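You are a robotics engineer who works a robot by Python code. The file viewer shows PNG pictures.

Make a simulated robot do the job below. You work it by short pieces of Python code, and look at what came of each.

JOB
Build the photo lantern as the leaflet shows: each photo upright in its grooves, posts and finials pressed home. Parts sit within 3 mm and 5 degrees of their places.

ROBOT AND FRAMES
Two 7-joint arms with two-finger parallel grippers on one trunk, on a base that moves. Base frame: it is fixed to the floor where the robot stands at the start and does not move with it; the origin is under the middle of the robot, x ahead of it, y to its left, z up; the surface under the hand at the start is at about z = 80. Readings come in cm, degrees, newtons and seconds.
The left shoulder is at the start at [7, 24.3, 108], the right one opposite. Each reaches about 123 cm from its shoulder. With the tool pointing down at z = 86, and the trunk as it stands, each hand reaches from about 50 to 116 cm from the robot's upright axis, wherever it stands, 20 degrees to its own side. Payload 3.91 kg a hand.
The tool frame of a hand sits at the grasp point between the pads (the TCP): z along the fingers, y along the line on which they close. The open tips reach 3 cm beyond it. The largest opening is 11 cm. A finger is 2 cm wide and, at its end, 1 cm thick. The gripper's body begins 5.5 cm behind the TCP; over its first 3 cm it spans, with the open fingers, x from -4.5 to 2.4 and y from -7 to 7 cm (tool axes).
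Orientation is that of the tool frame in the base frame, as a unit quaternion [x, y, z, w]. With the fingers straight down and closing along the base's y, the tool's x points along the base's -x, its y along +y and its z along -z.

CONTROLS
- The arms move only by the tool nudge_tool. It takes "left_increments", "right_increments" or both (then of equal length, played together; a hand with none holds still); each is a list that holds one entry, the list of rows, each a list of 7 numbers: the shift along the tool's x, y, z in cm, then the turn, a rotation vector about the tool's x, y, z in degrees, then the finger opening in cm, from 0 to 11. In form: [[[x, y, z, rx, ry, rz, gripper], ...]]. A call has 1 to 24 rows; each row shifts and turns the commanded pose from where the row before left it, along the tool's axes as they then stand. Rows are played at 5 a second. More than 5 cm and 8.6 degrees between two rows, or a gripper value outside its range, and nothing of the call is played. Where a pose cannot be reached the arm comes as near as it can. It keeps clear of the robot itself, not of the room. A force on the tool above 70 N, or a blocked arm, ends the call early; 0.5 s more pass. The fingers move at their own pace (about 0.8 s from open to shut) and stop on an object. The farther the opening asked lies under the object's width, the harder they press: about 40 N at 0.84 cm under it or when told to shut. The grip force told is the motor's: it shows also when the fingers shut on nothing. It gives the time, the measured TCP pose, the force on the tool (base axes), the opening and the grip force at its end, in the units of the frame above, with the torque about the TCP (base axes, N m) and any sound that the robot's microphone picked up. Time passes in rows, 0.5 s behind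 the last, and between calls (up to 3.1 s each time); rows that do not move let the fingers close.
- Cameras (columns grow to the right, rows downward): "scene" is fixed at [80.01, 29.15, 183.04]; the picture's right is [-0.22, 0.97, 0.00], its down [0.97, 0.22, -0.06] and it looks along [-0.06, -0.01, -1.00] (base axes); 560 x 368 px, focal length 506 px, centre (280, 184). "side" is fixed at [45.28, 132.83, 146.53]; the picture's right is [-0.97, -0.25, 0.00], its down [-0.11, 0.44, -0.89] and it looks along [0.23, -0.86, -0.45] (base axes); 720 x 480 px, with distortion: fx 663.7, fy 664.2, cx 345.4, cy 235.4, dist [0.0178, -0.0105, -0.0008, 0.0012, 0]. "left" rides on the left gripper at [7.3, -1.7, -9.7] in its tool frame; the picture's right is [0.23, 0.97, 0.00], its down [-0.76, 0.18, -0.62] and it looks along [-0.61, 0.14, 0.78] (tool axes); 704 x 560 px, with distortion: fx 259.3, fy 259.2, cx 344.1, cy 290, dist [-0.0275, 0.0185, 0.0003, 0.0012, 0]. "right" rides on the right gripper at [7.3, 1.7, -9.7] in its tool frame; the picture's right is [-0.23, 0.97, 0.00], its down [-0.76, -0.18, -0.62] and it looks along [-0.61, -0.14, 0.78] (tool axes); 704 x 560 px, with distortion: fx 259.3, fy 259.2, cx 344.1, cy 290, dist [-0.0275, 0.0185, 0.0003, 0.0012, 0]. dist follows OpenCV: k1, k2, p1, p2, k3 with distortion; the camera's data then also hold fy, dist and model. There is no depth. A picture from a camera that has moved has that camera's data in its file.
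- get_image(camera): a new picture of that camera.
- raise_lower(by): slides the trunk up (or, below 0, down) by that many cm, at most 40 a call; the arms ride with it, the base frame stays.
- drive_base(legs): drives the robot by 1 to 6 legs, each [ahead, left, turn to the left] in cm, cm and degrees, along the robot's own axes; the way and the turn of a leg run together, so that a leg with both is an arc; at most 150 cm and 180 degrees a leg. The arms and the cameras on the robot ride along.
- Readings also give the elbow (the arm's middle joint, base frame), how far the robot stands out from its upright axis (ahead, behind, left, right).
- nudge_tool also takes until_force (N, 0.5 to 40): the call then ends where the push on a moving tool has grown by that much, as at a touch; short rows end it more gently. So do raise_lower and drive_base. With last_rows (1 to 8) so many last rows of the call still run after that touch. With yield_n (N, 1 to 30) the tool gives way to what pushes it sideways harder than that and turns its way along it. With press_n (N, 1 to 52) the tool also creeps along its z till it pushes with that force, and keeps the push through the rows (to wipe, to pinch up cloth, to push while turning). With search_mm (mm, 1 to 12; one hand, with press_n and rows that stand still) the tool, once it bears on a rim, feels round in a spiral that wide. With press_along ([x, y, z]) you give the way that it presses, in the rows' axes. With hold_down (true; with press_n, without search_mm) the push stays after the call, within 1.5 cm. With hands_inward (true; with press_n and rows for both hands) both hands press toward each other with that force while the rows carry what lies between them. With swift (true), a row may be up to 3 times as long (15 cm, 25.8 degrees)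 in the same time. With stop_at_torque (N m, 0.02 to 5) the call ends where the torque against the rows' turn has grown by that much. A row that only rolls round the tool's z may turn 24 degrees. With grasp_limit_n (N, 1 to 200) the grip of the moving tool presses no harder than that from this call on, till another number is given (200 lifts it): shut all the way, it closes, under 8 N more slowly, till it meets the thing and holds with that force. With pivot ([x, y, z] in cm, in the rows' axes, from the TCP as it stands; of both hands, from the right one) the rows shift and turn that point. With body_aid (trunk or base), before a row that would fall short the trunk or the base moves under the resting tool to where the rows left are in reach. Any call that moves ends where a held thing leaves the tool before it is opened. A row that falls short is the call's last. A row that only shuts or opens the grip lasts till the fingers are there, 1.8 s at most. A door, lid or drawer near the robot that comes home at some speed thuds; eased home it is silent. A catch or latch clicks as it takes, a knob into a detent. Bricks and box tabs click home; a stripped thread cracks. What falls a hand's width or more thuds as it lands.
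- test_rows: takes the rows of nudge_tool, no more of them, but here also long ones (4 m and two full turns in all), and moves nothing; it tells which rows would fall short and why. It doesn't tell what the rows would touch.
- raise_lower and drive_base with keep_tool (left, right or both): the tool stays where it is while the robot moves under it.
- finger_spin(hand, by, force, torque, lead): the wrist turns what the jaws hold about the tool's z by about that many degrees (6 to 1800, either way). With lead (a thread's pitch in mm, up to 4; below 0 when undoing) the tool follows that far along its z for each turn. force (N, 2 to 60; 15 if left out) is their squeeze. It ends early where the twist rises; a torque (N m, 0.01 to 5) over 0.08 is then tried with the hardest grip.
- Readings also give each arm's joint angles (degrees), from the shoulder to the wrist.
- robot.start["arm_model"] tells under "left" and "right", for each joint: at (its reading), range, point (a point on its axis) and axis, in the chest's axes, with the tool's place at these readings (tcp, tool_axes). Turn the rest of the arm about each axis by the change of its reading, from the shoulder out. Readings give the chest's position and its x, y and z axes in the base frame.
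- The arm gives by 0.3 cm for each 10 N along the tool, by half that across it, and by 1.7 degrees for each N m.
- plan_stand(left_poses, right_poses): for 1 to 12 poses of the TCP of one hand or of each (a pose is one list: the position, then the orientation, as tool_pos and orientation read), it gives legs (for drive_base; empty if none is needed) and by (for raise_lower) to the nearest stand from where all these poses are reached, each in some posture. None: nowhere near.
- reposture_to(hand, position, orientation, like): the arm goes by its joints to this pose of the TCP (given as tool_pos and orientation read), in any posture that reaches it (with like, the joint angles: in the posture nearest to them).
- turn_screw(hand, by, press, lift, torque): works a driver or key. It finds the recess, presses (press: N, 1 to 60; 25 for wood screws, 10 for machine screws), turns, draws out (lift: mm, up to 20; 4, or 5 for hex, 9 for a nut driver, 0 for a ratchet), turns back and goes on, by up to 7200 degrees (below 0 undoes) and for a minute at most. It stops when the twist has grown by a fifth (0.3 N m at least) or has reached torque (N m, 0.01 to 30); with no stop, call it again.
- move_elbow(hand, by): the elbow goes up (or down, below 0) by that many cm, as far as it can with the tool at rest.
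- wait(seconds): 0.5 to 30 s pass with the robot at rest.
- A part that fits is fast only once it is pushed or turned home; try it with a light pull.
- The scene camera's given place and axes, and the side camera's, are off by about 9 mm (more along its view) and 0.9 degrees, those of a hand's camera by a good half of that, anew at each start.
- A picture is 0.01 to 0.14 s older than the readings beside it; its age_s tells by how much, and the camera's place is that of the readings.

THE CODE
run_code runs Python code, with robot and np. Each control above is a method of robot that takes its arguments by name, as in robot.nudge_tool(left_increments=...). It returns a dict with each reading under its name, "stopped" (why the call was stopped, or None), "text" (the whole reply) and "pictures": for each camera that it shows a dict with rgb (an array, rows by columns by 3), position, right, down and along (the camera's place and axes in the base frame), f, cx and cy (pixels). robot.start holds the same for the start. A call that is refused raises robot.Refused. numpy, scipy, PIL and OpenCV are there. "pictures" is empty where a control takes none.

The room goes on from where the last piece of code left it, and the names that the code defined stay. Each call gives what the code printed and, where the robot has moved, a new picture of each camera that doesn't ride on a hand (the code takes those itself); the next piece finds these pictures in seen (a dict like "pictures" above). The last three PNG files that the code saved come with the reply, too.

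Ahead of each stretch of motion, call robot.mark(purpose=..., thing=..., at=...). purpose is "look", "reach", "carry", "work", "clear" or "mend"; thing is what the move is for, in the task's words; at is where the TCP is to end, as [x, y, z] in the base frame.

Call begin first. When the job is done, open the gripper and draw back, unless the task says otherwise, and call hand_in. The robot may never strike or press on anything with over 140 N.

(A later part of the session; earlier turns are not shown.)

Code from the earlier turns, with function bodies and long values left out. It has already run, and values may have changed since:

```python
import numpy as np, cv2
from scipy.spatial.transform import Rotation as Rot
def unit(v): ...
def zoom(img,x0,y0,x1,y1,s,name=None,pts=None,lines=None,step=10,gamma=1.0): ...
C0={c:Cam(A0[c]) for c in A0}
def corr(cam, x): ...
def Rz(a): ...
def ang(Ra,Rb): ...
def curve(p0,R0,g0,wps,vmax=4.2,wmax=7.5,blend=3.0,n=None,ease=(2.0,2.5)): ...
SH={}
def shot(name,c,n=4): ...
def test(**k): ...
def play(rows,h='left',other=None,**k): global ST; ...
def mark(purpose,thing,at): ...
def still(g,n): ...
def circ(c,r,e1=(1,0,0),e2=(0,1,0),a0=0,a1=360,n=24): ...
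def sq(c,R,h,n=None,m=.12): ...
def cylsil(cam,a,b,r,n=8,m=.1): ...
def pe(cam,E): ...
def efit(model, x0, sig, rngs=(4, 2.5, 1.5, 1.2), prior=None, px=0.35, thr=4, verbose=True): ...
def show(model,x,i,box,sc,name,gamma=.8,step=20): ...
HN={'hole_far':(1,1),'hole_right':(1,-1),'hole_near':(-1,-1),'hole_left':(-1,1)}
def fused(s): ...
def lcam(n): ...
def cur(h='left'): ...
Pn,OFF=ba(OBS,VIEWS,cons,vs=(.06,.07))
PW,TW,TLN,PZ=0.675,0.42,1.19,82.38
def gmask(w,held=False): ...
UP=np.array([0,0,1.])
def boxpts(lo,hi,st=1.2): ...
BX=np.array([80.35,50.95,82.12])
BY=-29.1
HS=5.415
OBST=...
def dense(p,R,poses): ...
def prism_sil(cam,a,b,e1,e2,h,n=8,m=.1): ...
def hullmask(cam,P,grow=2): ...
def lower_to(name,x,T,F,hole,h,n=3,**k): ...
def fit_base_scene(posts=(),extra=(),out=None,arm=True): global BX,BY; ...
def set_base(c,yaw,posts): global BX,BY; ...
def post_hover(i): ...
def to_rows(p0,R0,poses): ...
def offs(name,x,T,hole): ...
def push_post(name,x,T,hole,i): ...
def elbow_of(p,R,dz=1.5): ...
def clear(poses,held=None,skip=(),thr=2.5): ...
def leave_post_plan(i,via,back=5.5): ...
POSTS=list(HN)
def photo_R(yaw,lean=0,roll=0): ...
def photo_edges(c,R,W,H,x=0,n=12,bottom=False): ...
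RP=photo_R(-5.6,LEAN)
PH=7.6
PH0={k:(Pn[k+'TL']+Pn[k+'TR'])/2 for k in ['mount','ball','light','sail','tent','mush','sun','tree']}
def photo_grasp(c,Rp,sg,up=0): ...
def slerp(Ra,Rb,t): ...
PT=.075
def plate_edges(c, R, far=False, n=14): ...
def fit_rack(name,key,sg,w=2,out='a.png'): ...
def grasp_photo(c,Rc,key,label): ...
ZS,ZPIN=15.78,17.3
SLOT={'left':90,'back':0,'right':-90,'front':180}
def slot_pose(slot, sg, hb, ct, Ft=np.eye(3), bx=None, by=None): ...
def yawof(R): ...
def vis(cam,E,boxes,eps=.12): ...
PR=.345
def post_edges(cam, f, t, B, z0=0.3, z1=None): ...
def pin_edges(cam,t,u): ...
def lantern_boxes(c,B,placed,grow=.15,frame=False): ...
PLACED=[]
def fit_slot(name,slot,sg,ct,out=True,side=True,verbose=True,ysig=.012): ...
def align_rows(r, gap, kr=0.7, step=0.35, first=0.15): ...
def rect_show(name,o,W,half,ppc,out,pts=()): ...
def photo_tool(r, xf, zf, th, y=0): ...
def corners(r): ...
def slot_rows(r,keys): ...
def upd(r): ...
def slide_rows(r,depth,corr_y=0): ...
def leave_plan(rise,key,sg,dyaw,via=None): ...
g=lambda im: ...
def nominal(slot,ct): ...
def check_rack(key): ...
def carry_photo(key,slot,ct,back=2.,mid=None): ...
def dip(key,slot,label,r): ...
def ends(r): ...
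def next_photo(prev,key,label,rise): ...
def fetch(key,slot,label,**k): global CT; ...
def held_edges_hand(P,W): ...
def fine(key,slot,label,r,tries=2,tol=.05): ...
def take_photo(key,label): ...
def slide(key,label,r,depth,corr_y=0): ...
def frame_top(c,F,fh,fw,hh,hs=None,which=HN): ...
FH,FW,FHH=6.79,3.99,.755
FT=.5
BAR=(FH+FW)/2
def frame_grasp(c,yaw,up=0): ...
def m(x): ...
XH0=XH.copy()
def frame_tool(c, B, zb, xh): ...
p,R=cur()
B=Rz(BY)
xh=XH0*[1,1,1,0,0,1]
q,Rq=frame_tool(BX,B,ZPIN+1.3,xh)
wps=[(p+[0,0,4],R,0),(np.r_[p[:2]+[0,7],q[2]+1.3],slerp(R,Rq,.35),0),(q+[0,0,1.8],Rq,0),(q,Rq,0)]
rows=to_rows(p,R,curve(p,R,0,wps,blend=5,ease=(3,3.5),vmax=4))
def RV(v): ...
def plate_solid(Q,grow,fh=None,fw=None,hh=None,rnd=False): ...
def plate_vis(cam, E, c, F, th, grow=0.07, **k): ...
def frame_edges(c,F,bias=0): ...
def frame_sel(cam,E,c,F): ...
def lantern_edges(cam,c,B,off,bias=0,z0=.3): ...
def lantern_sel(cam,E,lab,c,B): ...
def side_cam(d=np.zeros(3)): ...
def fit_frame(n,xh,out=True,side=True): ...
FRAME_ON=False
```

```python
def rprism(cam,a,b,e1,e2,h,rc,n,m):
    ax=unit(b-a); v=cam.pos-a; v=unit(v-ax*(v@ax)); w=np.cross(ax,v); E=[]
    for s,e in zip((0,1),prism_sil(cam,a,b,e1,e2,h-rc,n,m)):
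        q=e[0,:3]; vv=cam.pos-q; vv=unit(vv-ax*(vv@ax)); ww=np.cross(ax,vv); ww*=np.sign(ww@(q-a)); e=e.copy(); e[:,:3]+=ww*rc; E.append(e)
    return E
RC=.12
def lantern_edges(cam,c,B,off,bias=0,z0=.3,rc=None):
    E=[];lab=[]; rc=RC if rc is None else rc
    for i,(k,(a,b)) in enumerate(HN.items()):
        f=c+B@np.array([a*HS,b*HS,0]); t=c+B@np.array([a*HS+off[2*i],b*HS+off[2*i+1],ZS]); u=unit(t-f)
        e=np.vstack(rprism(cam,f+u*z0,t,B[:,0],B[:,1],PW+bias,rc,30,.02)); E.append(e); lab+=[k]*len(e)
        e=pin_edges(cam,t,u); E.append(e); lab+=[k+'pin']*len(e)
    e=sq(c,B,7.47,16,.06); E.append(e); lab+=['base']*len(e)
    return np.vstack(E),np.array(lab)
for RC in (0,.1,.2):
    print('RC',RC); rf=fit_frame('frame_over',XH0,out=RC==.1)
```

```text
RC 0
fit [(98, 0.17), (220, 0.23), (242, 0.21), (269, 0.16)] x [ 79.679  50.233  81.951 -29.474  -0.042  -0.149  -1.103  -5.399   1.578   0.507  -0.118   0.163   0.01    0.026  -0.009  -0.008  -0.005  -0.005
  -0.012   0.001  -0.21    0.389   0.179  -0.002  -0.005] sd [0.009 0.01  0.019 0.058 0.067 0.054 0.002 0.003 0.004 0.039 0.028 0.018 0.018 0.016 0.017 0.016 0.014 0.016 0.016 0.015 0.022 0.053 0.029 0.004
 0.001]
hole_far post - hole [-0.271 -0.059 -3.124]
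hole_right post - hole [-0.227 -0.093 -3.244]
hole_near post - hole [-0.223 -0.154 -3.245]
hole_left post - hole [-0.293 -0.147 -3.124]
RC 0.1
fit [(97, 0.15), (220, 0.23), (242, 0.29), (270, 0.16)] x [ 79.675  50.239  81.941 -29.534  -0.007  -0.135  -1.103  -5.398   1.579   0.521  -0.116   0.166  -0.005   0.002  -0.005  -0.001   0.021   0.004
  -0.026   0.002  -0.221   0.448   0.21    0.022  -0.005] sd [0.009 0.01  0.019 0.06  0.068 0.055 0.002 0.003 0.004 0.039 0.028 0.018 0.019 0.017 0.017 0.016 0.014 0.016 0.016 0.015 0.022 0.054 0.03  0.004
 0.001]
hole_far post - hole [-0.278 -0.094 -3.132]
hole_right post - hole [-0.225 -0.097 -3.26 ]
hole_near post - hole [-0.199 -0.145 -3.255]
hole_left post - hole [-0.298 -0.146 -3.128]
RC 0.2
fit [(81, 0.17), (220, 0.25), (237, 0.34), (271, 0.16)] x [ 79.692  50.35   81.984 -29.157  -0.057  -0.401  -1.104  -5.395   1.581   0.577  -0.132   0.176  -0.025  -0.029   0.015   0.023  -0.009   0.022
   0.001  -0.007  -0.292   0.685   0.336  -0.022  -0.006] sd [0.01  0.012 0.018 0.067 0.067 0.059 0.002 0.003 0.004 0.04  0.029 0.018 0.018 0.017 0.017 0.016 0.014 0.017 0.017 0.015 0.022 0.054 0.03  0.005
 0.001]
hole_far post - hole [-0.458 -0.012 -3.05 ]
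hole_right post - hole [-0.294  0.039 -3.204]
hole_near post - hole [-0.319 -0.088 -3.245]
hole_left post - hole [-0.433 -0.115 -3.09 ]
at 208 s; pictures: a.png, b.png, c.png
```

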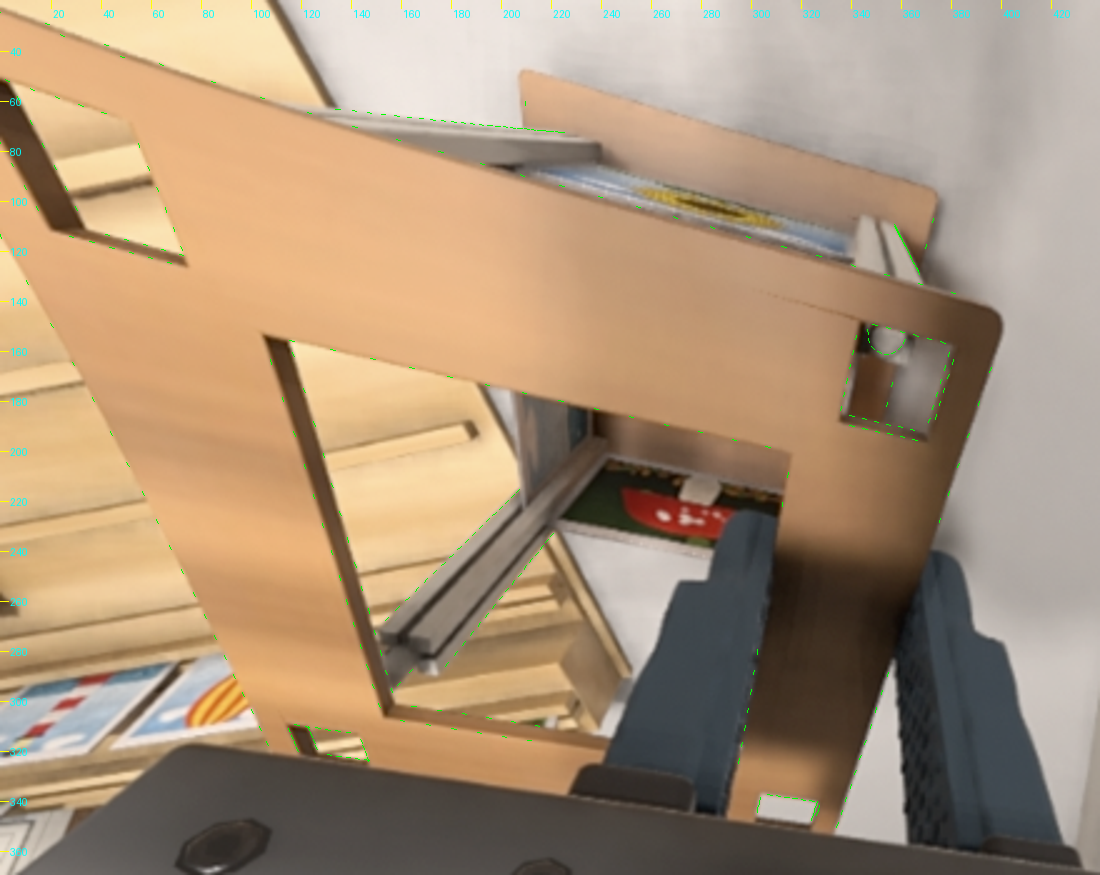

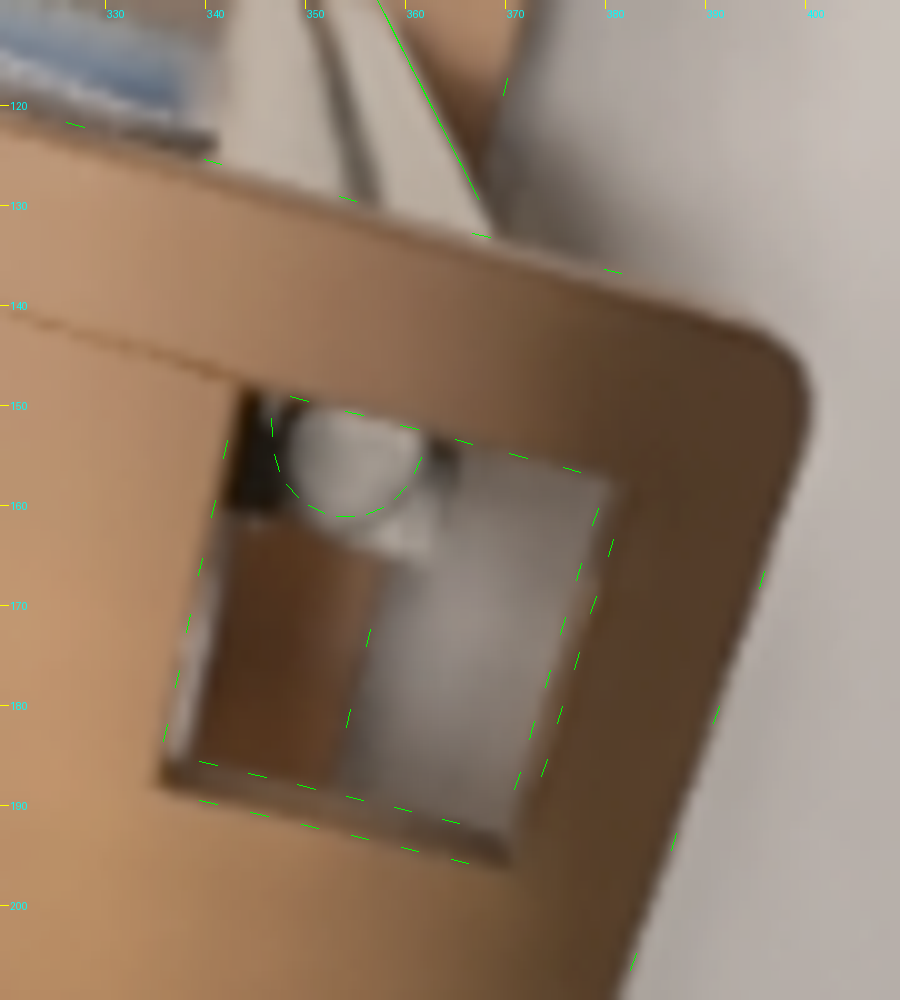

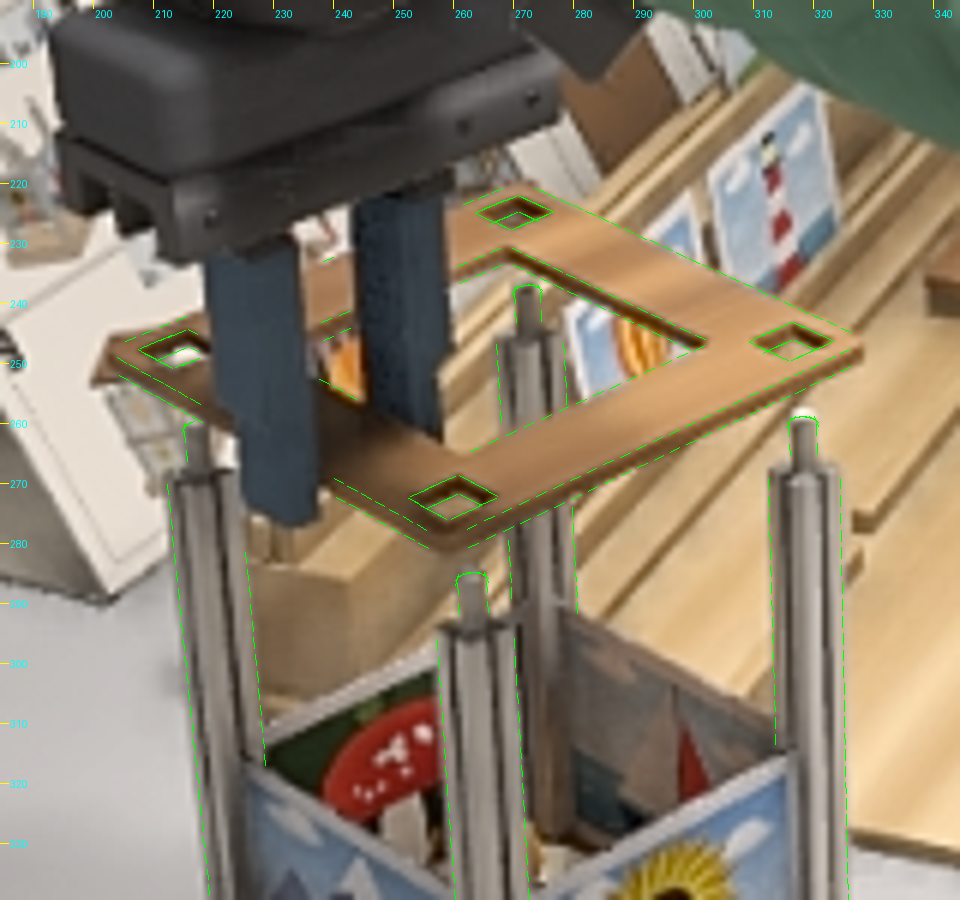

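```python
RC=0.02
def plate_corr(rf):
    Dm=np.mean(list(rf['D'].values()),0); yaw=np.degrees(np.mean([(a*rf['D'][k][1]-b*rf['D'][k][0])/(2*HS) for k,(a,b) in HN.items()])); return Dm,yaw
def plate_rows(rf,downs,g=0,ky=1,kxy=1):
    Dm,yaw=plate_corr(rf); B=rf['B']; p,R,fc=rf['p'],rf['R'],rf['fc']; Z=RV(B[:,2]*yaw*ky); p1=fc+B@np.r_[Dm[:2]*kxy,0]+Z@(p-fc)
    poses=[(p1-UP*z,Z@R,g) for z in np.cumsum(downs)]; return to_rows(p,R,poses),poses[-1][0]
rf=fit_frame('frame_over',XH0,out=False); print(plate_corr(rf))
rows,q=plate_rows(rf,[.4,.6,.45,.4,.4,.3]); mark('carry','mid frame',q); play(rows,until_force=4)
shot('frame_low','left'); shot('frame_low_sd','side',6); rf=fit_frame('frame_low',rf['xh']); print(plate_corr(rf))
```

```text
fit [(98, 0.16), (219, 0.22), (242, 0.22), (270, 0.16)] x [ 79.661  50.236  81.967 -29.492  -0.005  -0.066  -1.103  -5.399   1.578   0.5    -0.115   0.162   0.007   0.02   -0.009  -0.004   0.001  -0.005
  -0.016  -0.001  -0.199   0.353   0.16    0.003  -0.006] sd [0.009 0.01  0.019 0.057 0.066 0.054 0.002 0.003 0.004 0.039 0.028 0.018 0.018 0.016 0.017 0.016 0.014 0.016 0.016 0.015 0.022 0.053 0.03  0.004
 0.001]
hole_far post - hole [-0.259 -0.069 -3.119]
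hole_right post - hole [-0.215 -0.094 -3.237]
hole_near post - hole [-0.205 -0.154 -3.221]
hole_left post - hole [-0.282 -0.15  -3.103]
(array([-0.24 , -0.117, -3.17 ]), np.float64(0.3464138936074846))
left [81.22, 55.44, 100.71] [0.252, 0.968, -0.002, -0.001] F [1.1, -0.3, -0.5] T [0.04, 0.03, -0.02] w 2.68 ff 39.8 J [102.4, 64.3, -94.1, 87.2, 95.0, -97.0, -6.2] elb [33.43, 71.15, 113.48] stop None t 209.3
["left joints allow a turn about the tool's z of: [160.0, -180.0]", 'stops so far: 1, the hardest at 76 N']
fit [(87, 0.11), (211, 0.22), (235, 0.16), (218, 0.17)] x [ 79.706  50.357  82.156 -29.501   0.059   0.013  -1.102  -5.401   1.571   0.376  -0.105   0.139   0.01    0.002   0.005  -0.001   0.015  -0.012
  -0.017   0.     -0.007   0.127  -0.003  -0.002  -0.006] sd [0.008 0.009 0.013 0.053 0.056 0.046 0.002 0.003 0.004 0.043 0.032 0.019 0.017 0.014 0.017 0.015 0.013 0.013 0.015 0.014 0.02  0.049 0.029 0.003
 0.001]
hole_far post - hole [ 0.045  0.012 -0.626]
hole_right post - hole [-0.004  0.008 -0.735]
hole_near post - hole [ 0.006  0.041 -0.709]
hole_left post - hole [ 0.018  0.054 -0.6  ]
(array([ 0.016,  0.029, -0.667]), np.float64(-0.1789542169723293))
at 209 s; pictures: scene, side, a.png, b.png, c.png
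```

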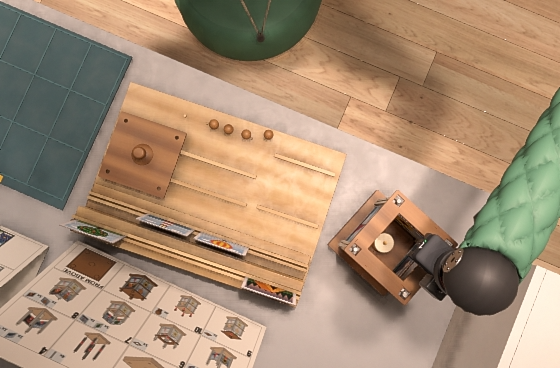

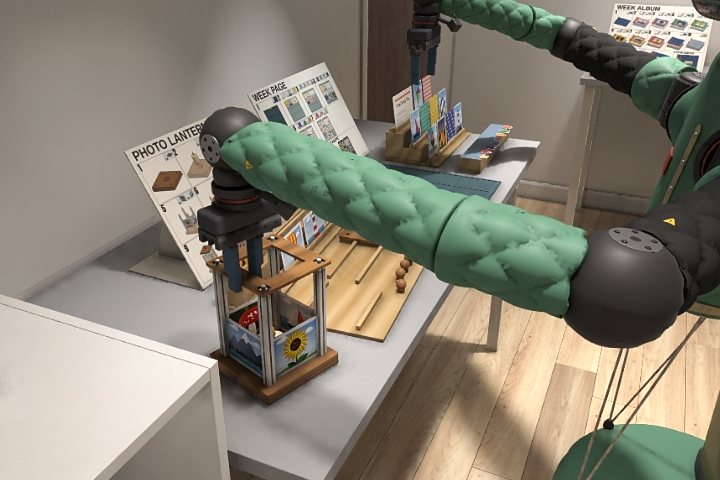

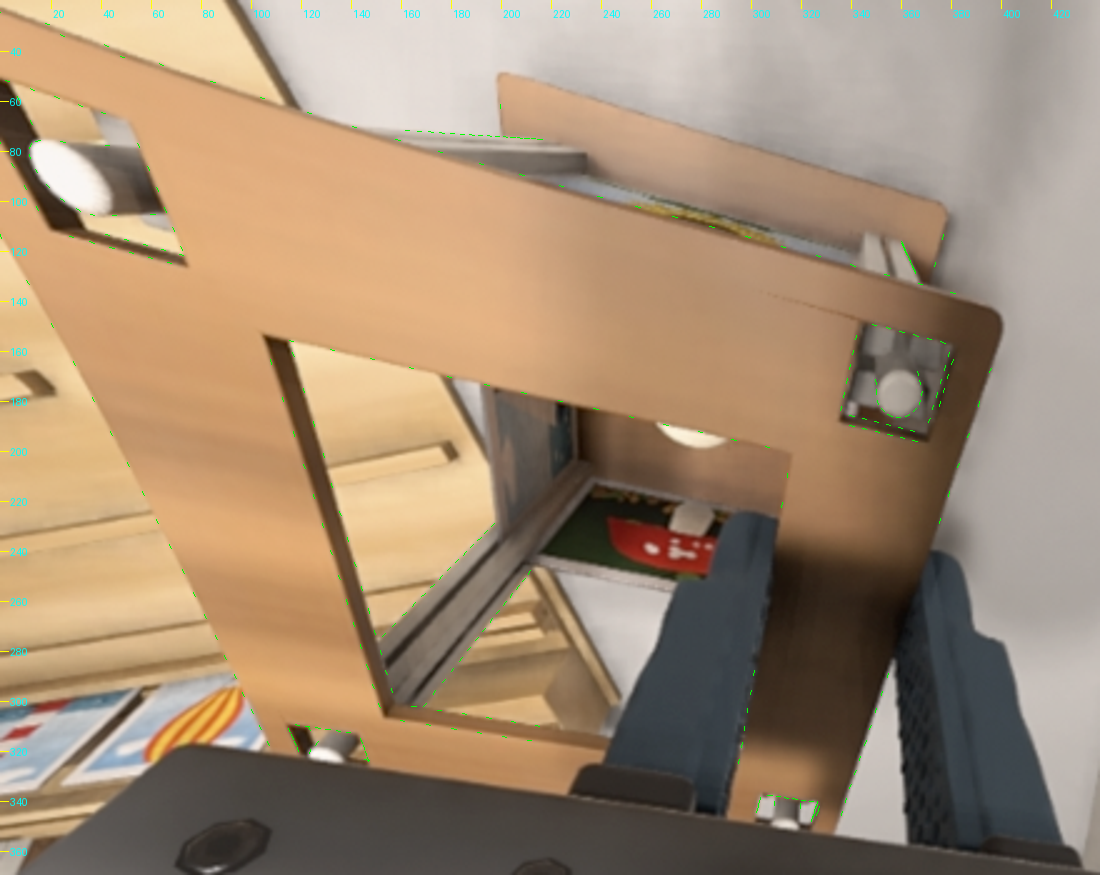

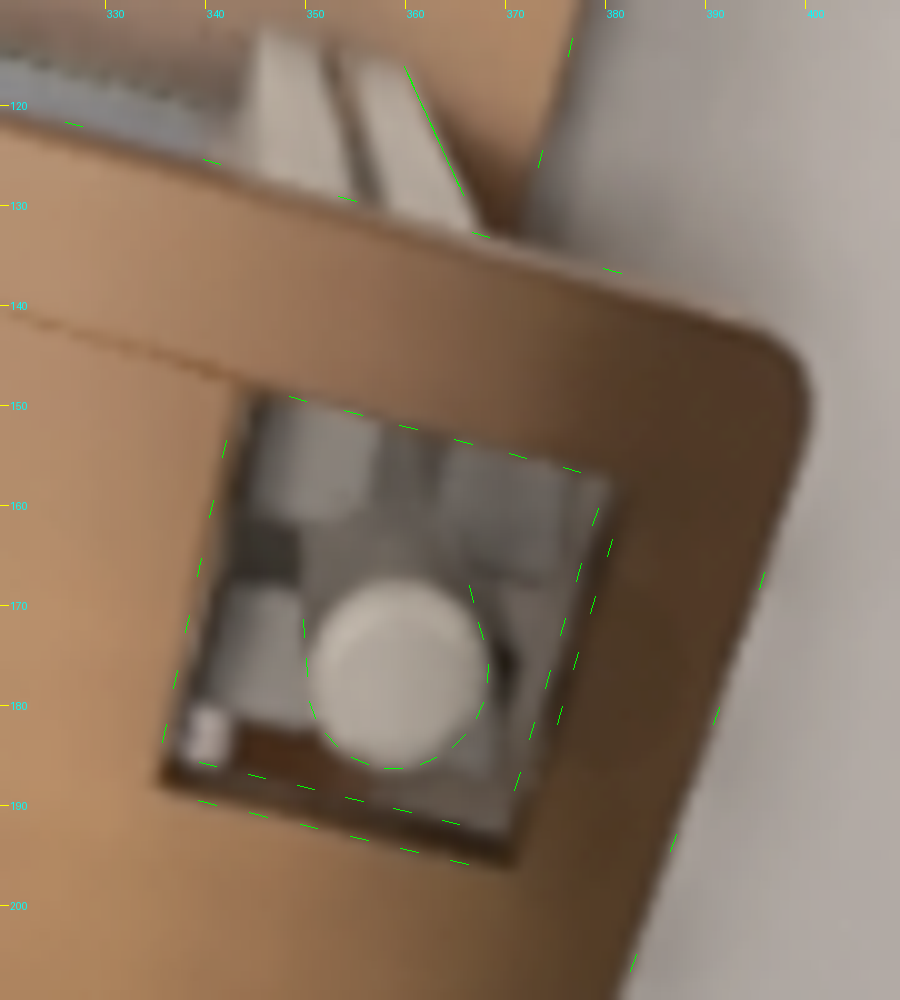

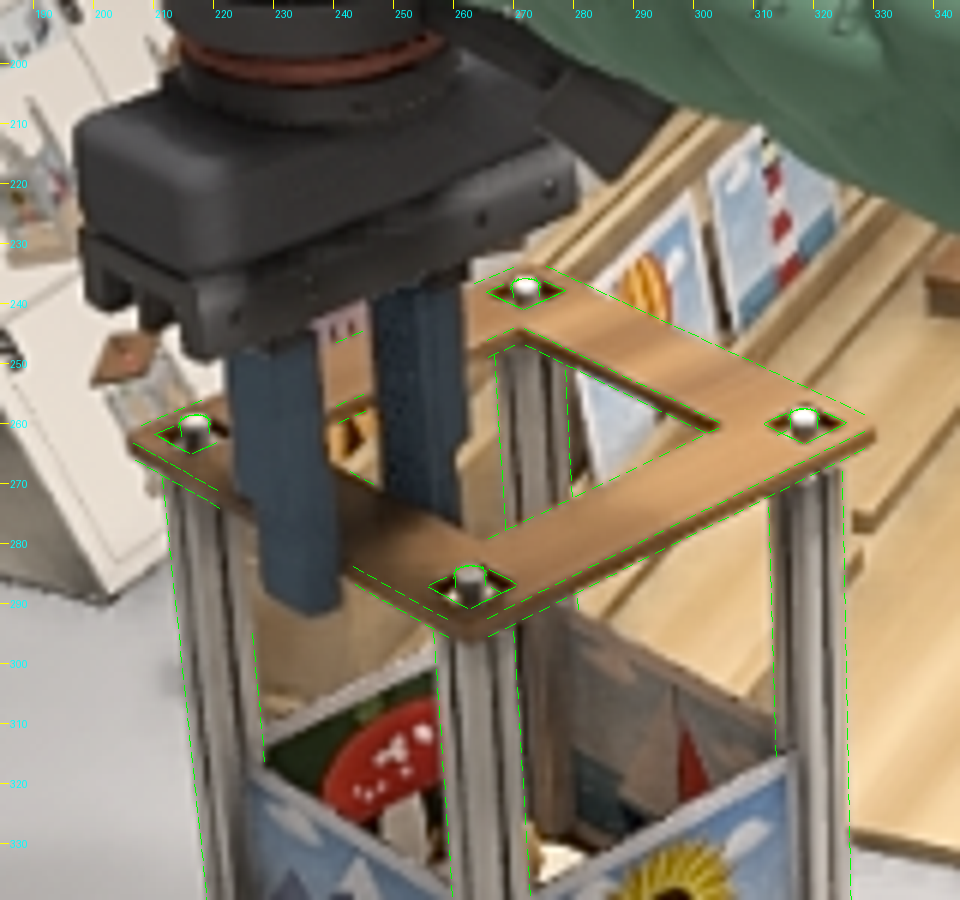

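```python
upd(rf); Dm,yaw=plate_corr(rf); tot=-Dm[2]+ZS-PH
st=[.2,.2]+[.14]*6; rest=tot-.6-sum(st); k=int(np.ceil(rest/1.4)); st+=[rest/k]*k+[.16]*6
rows,q=plate_rows(rf,st,ky=0,kxy=.6); q=q+[0,0,.36]
mark('work','mid frame',q); play(rows,until_force=4); print('end - planned',cur()[0]-q)
shot('frame_in','left'); zoom(SH['frame_in'],0,0,480,380,2.2,'a.png',gamma=.8,step=20); zoom(shot('tmp','side',6),190,200,345,420,4.5,'c.png',gamma=.8)
```

```text
left [81.11, 55.41, 91.99] [0.252, 0.968, -0.001, -0.001] F [0.0, 0.1, 1.0] T [0.08, 0.06, -0.02] w 2.68 ff 39.7 J [95.5, 65.2, -94.5, 88.7, 92.2, -90.3, -5.8] elb [32.89, 71.72, 111.14] stop stopped in row 19 (left hand): the force on the tool changed by as much as was asked; the commanded pose now lies on the row's line, as far along as the tool got t 215.2
["left joints allow a turn about the tool's z of: [160.0, -170.0]", 'stops so far: 1, the hardest at 76 N', "stopped in row 19 (left hand): the force on the tool changed by as much as was asked; the commanded pose now lies on the row's line, as far along as the tool got"]
end - planned [ 0.042 -0.105  0.102]
at 215 s; pictures: scene, side, a.png, c.png
```

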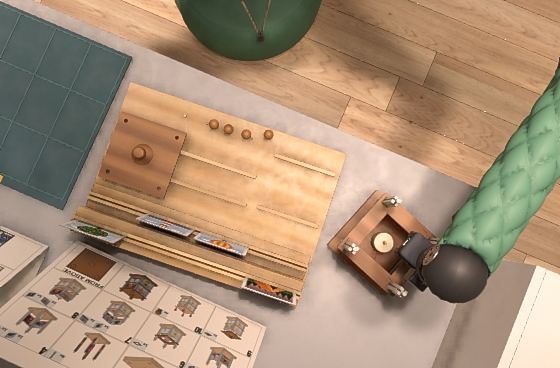

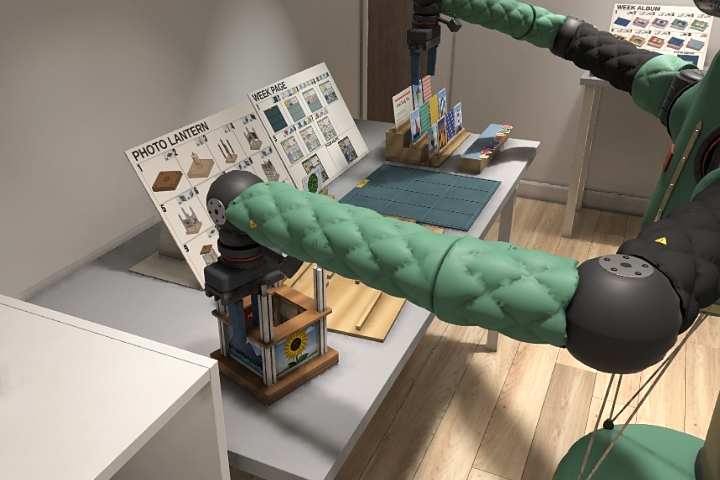

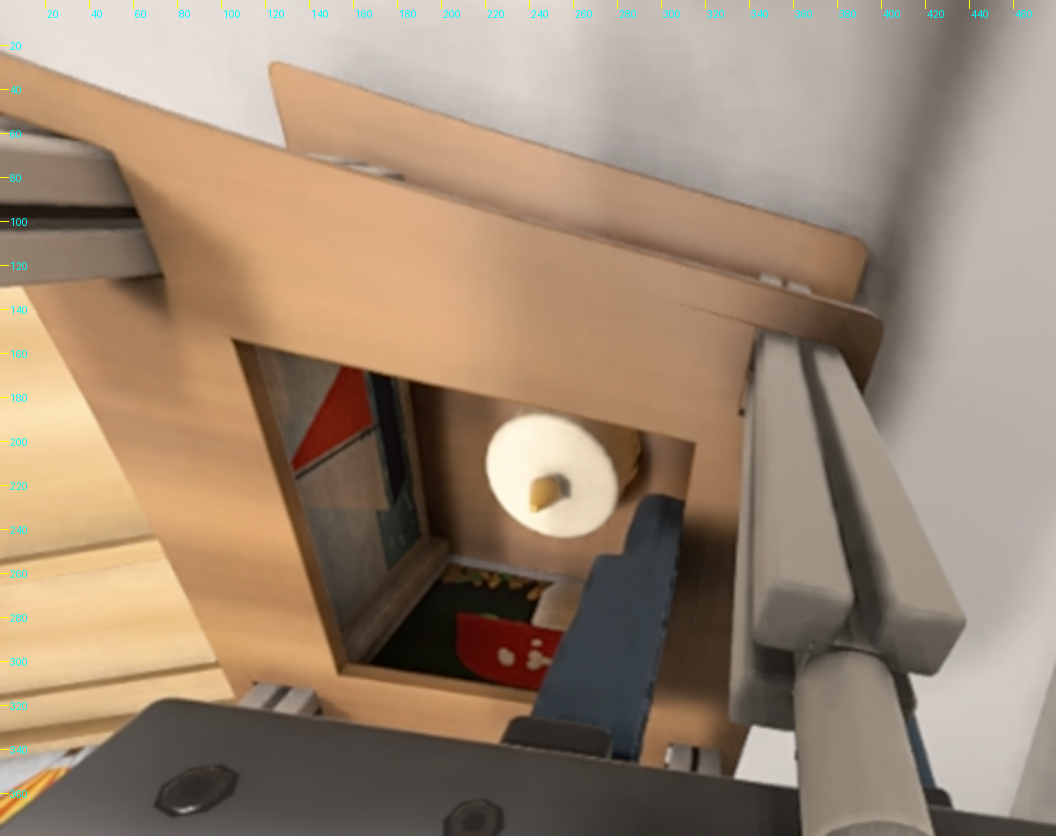

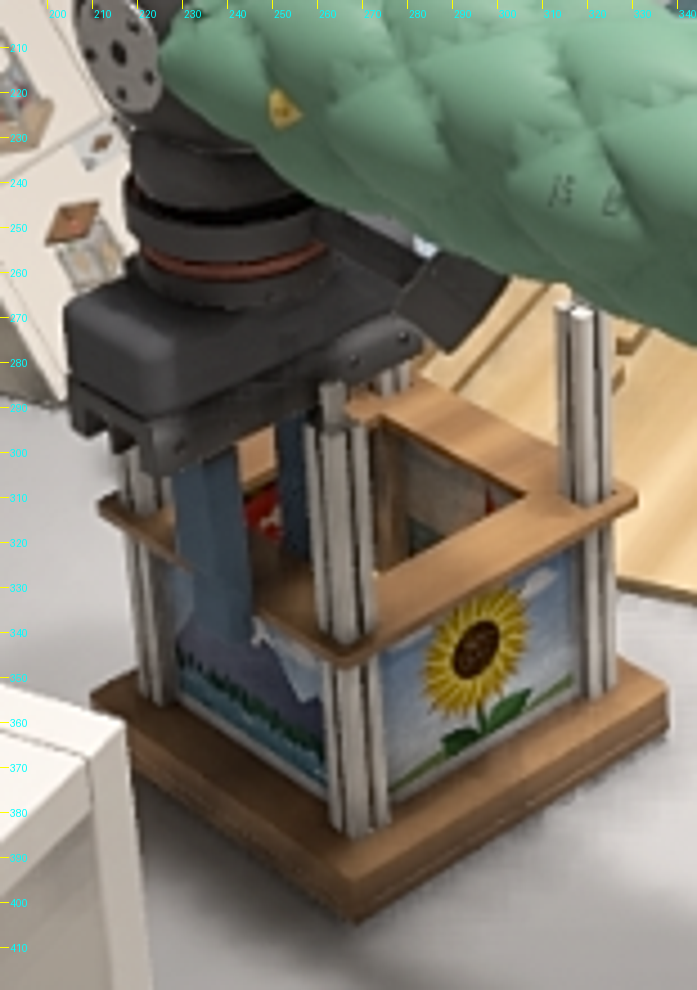

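```python
FRAME_ON=True
def lantern_boxes(c,B,placed,grow=.15,frame=False):
    bx={k:[(c+B@np.array([a*HS,b*HS,ZS/2]),B,np.array([PW+grow,PW+grow,ZS/2+grow]))] for k,(a,b) in HN.items()}
    for k,(a,b) in HN.items(): bx[k+'pin']=[(c+B@np.array([a*HS,b*HS,(ZS+ZPIN)/2]),B,np.array([PR+.05,PR+.05,(ZPIN-ZS)/2+.05]))]
    bx['candle']=[(c+[0,0,2.4],B,np.array([2.1,2.1,2.6]))]
    for sl,lv in placed:
        S=B@Rz(SLOT[sl]); bx[(sl,lv)]=[(c+S[:,0]*HS+UP*(PH/2+lv*(PH+FT)),S,np.array([.08+grow,4.8,PH/2+grow]))]
    if frame:
        bx['frame']=[(c+(B@Rz(a))[:,0]*BAR+UP*(PH+FT/2),B@Rz(a),np.array([1.4+grow,FH+grow,FT/2+grow])) for a in(0,90,180,270)]
    return bx
def lantern_obst():
    B=Rz(BY)
    for k in [k for k in OBST if k.startswith('ph_')]: OBST.pop(k)
    OBST['ph_frame']=(BX+UP*(PH+FT)/2,B,np.array([FH,FH,(PH+FT)/2]))
    for sl,lv in PLACED:
        if lv: S=B@Rz(SLOT[sl]); OBST['ph_'+sl]=(BX+S[:,0]*HS+UP*(PH*1.5+FT),S,np.array([.1,5,PH/2]))
lantern_obst()
def leave_plan(rise,key,sg,dyaw,via=None,g=1.6):
    p,R=cur(); p1=p+[0,0,rise]; a=curve(p,R,g,[(p1,R,g)],ease=(2,1)); ra=still(g,1)+to_rows(p,R,a)
    hov,Rg=photo_grasp(PH0[key]+RP[:,0]*PT,RP,sg,2.5); S0=Rz(-dyaw)@Rg; Rt=lambda t:Rz(dyaw*t)@slerp(R,S0,t)
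    m=p1*.45+hov*.55+[-1,0,0] if via is None else np.array(via,float); m[2]=max(p1[2]+.5,hov[2]+7)
    b=curve(p1,R,g,[(m,Rt(.6),2),(hov+RP[:,2]*4.5,Rt(.97),2),(hov,Rg,2)],blend=4,ease=(1.5,3),wmax=8.2)
    best=clear(dense(p1,R,b),skip=('tray',)); rb=to_rows(p1,R,b); print(len(rb),ang(R,S0),np.linalg.norm(np.array(rb)[:,3:6],axis=1).max())
    return ra,p1,rb,hov,Rg,min([v[0] for v in best.values()]+[9])
def next_photo(prev,key,label,rise,g=1.6,go=True):
    p,R=cur(); dy=yawof(photo_grasp(PH0[key],RP,1)[1])-yawof(R); dy=(dy+180)%360-180; print('dyaw',dy)
    ra,p1,rb,hov,Rg,cl=leave_plan(rise,key,1,dy,g=g)
    if cl<1.0: print('too close'); return
    if not go: test(left=(ra+rb)[-24:] if len(ra+rb)<=24 else to_rows(p,R,[(p1,R,g)])+rb); return
    mark('clear',prev,p1); play(ra)
    mark('reach',label,hov); play(rb); print(cur()[0]-hov,ang(cur()[1],Rg))
    shot(key+'_hover','left'); check_rack(key)
    xs=fit_base_scene(POSTS); return xs
next_photo('mid frame','tree','tree photo',12.3,g=4.3,go=False)
```

```text
dyaw -66.45848857722245
clearances {('fing', 'hole_right'): (1.86, 5), ('fing', 'tree'): (1.45, 33)} of 34
17 8.50985891189811 5.265927060232199
every row is in reach
at 215 s; pictures: scene, side
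```

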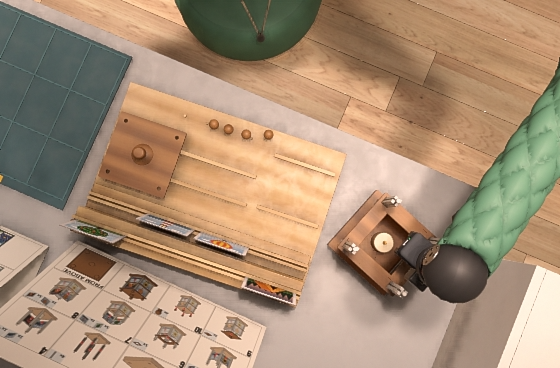

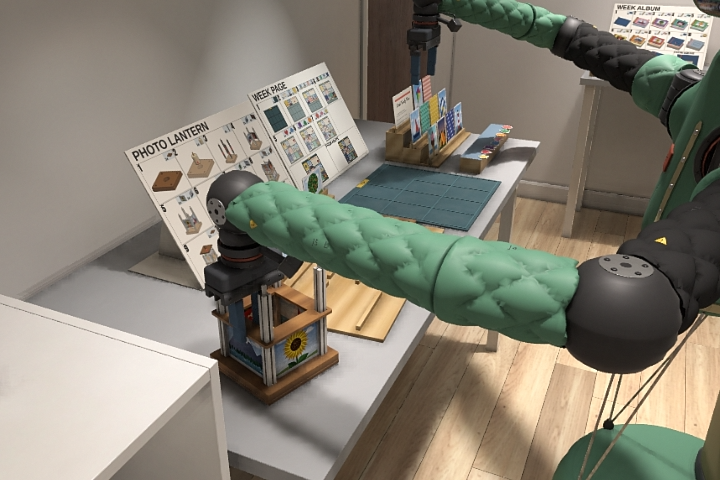

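```python
xs=next_photo('mid frame','tree','tree photo',12.3,g=4.3)
zoom(shot('tmp','side',6),190,200,345,420,4.5,'c.png',gamma=.8)
zoom(SH['tree_hover'],100,0,704,420,1.6,'b.png',gamma=.8,step=40)
```

```text
dyaw -66.45848857722245
clearances {('fing', 'hole_right'): (1.86, 5), ('fing', 'tree'): (1.45, 33)} of 34
17 8.50985891189811 5.265927060232199
left [81.23, 55.44, 104.23] [0.252, 0.968, -0.002, -0.001] F [0.4, 0.0, 0.1] T [0.05, 0.0, -0.01] w 4.27 ff 0.1 J [102.3, 63.6, -90.8, 86.0, 94.8, -100.3, -6.4] elb [33.62, 71.25, 114.38] stop None t 216.9
["left joints allow a turn about the tool's z of: [160.0, -180.0]", 'stops so far: 1, the hardest at 76 N']
left [90.44, -2.37, 97.33] [0.739, 0.669, -0.049, -0.055] F [0.3, 0.0, 0.4] T [0.01, 0.0, 0.0] w 2.1 ff 0.0 J [95.6, 16.2, -89.0, 70.1, 100.2, -99.3, -40.8] elb [59.75, 35.56, 113.41] stop None t 221.5
["left joints allow a turn about the tool's z of: [130.0, -220.0]", 'stops so far: 1, the hardest at 76 N']
[-0.12   0.146  0.12 ] 0.07449330955604912
fit [(53, 0.07)] x [ 79.439  50.057 -29.212] sd [0.016 0.015 0.164]
at 221 s; pictures: scene, side, a.png, c.png, b.png
```

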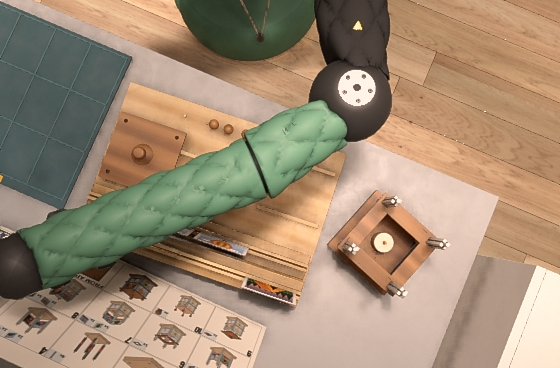

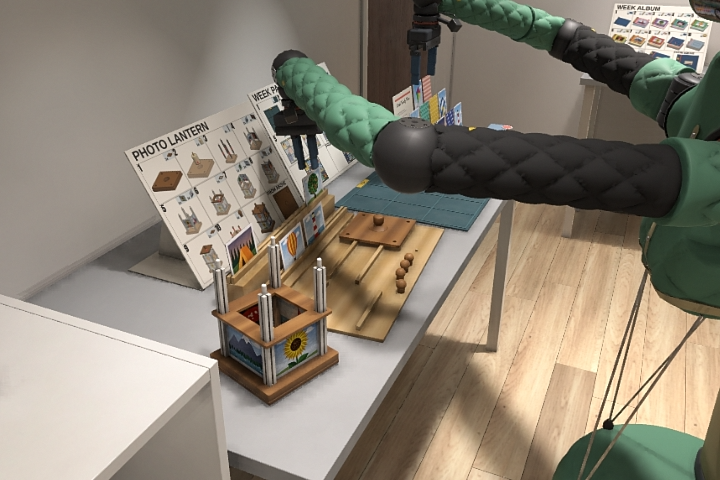

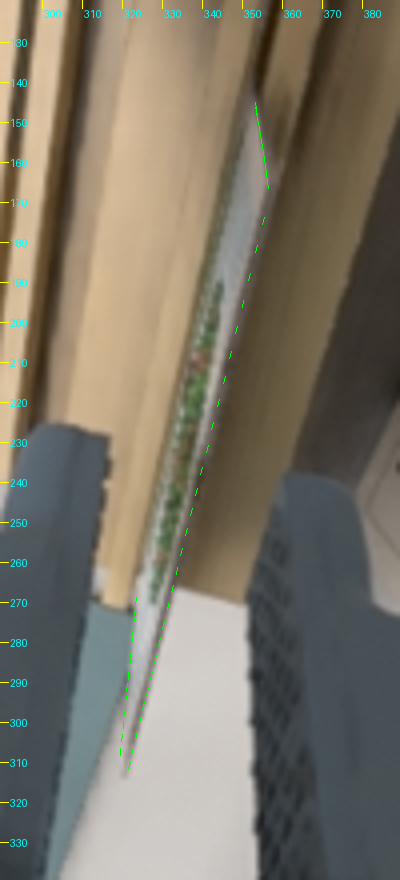

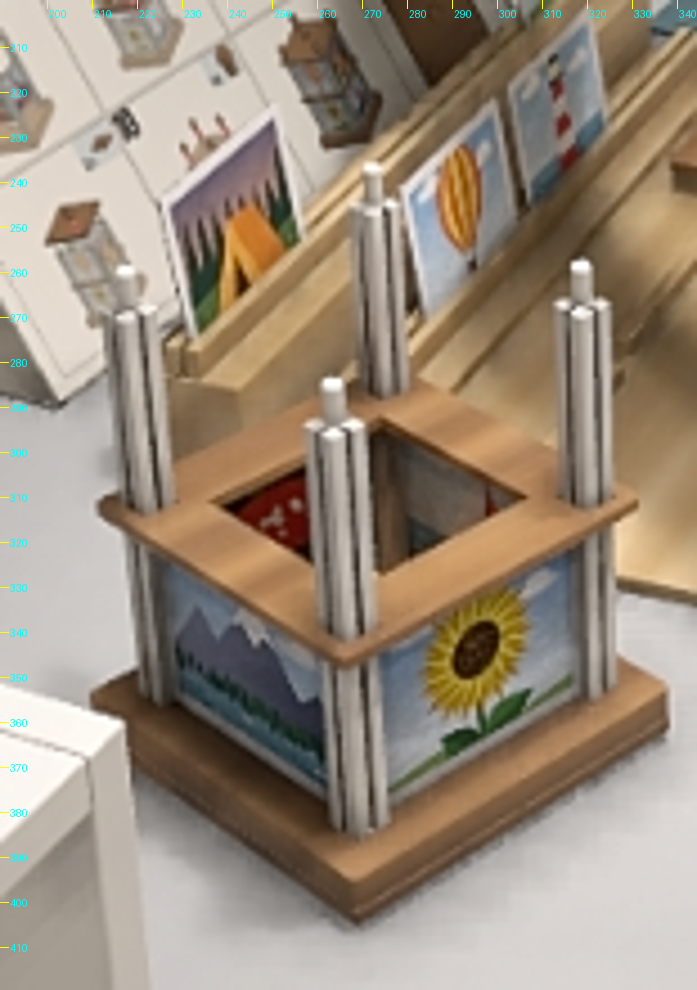

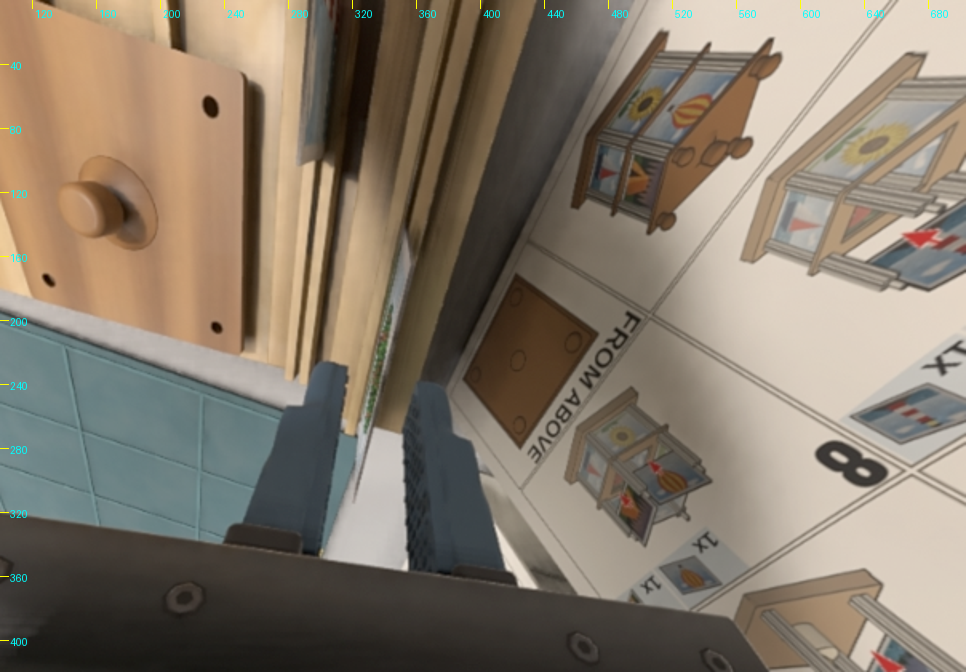

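```python
set_base([xs[0]+.15,xs[1]+.1,82.18],xs[2],POSTS); lantern_obst()
r=fetch('tree','left','tree photo')
```

```text
move (tool) [-0.135  0.047  2.598] turn [ 0.065 -0.036 -0.008]
left [90.14, -2.54, 94.65] [0.739, 0.67, -0.048, -0.054] F [2.4, -0.7, 0.6] T [-0.03, -0.26, -0.04] w 0.0 ff 40.1 J [94.0, 16.6, -89.3, 71.2, 98.8, -98.0, -40.4] elb [59.86, 36.42, 111.77] stop None t 223.6
["left joints allow a turn about the tool's z of: [130.0, -220.0]", 'stops so far: 1, the hardest at 76 N']
[ 0.04  -0.098 -0.146]
in hand [-0.909  0.     1.462]
clearances {('held', 'hole_far'): (0.6, 36), ('held', 'hole_left'): (1.26, 36)} of 37
20 [ 81.785  55.133 109.633]
left [81.83, 55.03, 109.77] [0.253, 0.967, 0.011, -0.035] F [0.7, -0.8, -0.2] T [-0.01, 0.0, 0.02] w 0.0 ff 40.1 J [110.6, 60.1, -96.7, 82.0, 97.8, -106.1, -7.3] elb [35.08, 69.32, 118.23] stop None t 228.6
["left joints allow a turn about the tool's z of: [160.0, -180.0]", 'stops so far: 1, the hardest at 76 N']
[ 0.194 -0.02   0.088]
n [144, 19, 235, 36] base [ 79.783  50.134  82.173 -29.292] tilt [-0.123 -0.034] photo [-0.913  0.001  1.453] [-0.007  0.101 -0.006] gap 10.846
groove mouth - photo bottom (along, normal, down) [-0.245 -0.013  2.68 ] turn needed [ 0.104 -4.128 -0.098] | normal at near/far end -0.021 -0.004
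[array([-4.752,  0.005, -2.32 ]), array([ 5.242,  0.021, -3.041])]
at 229 s; pictures: scene, side, b.png, a.png, c.png
```

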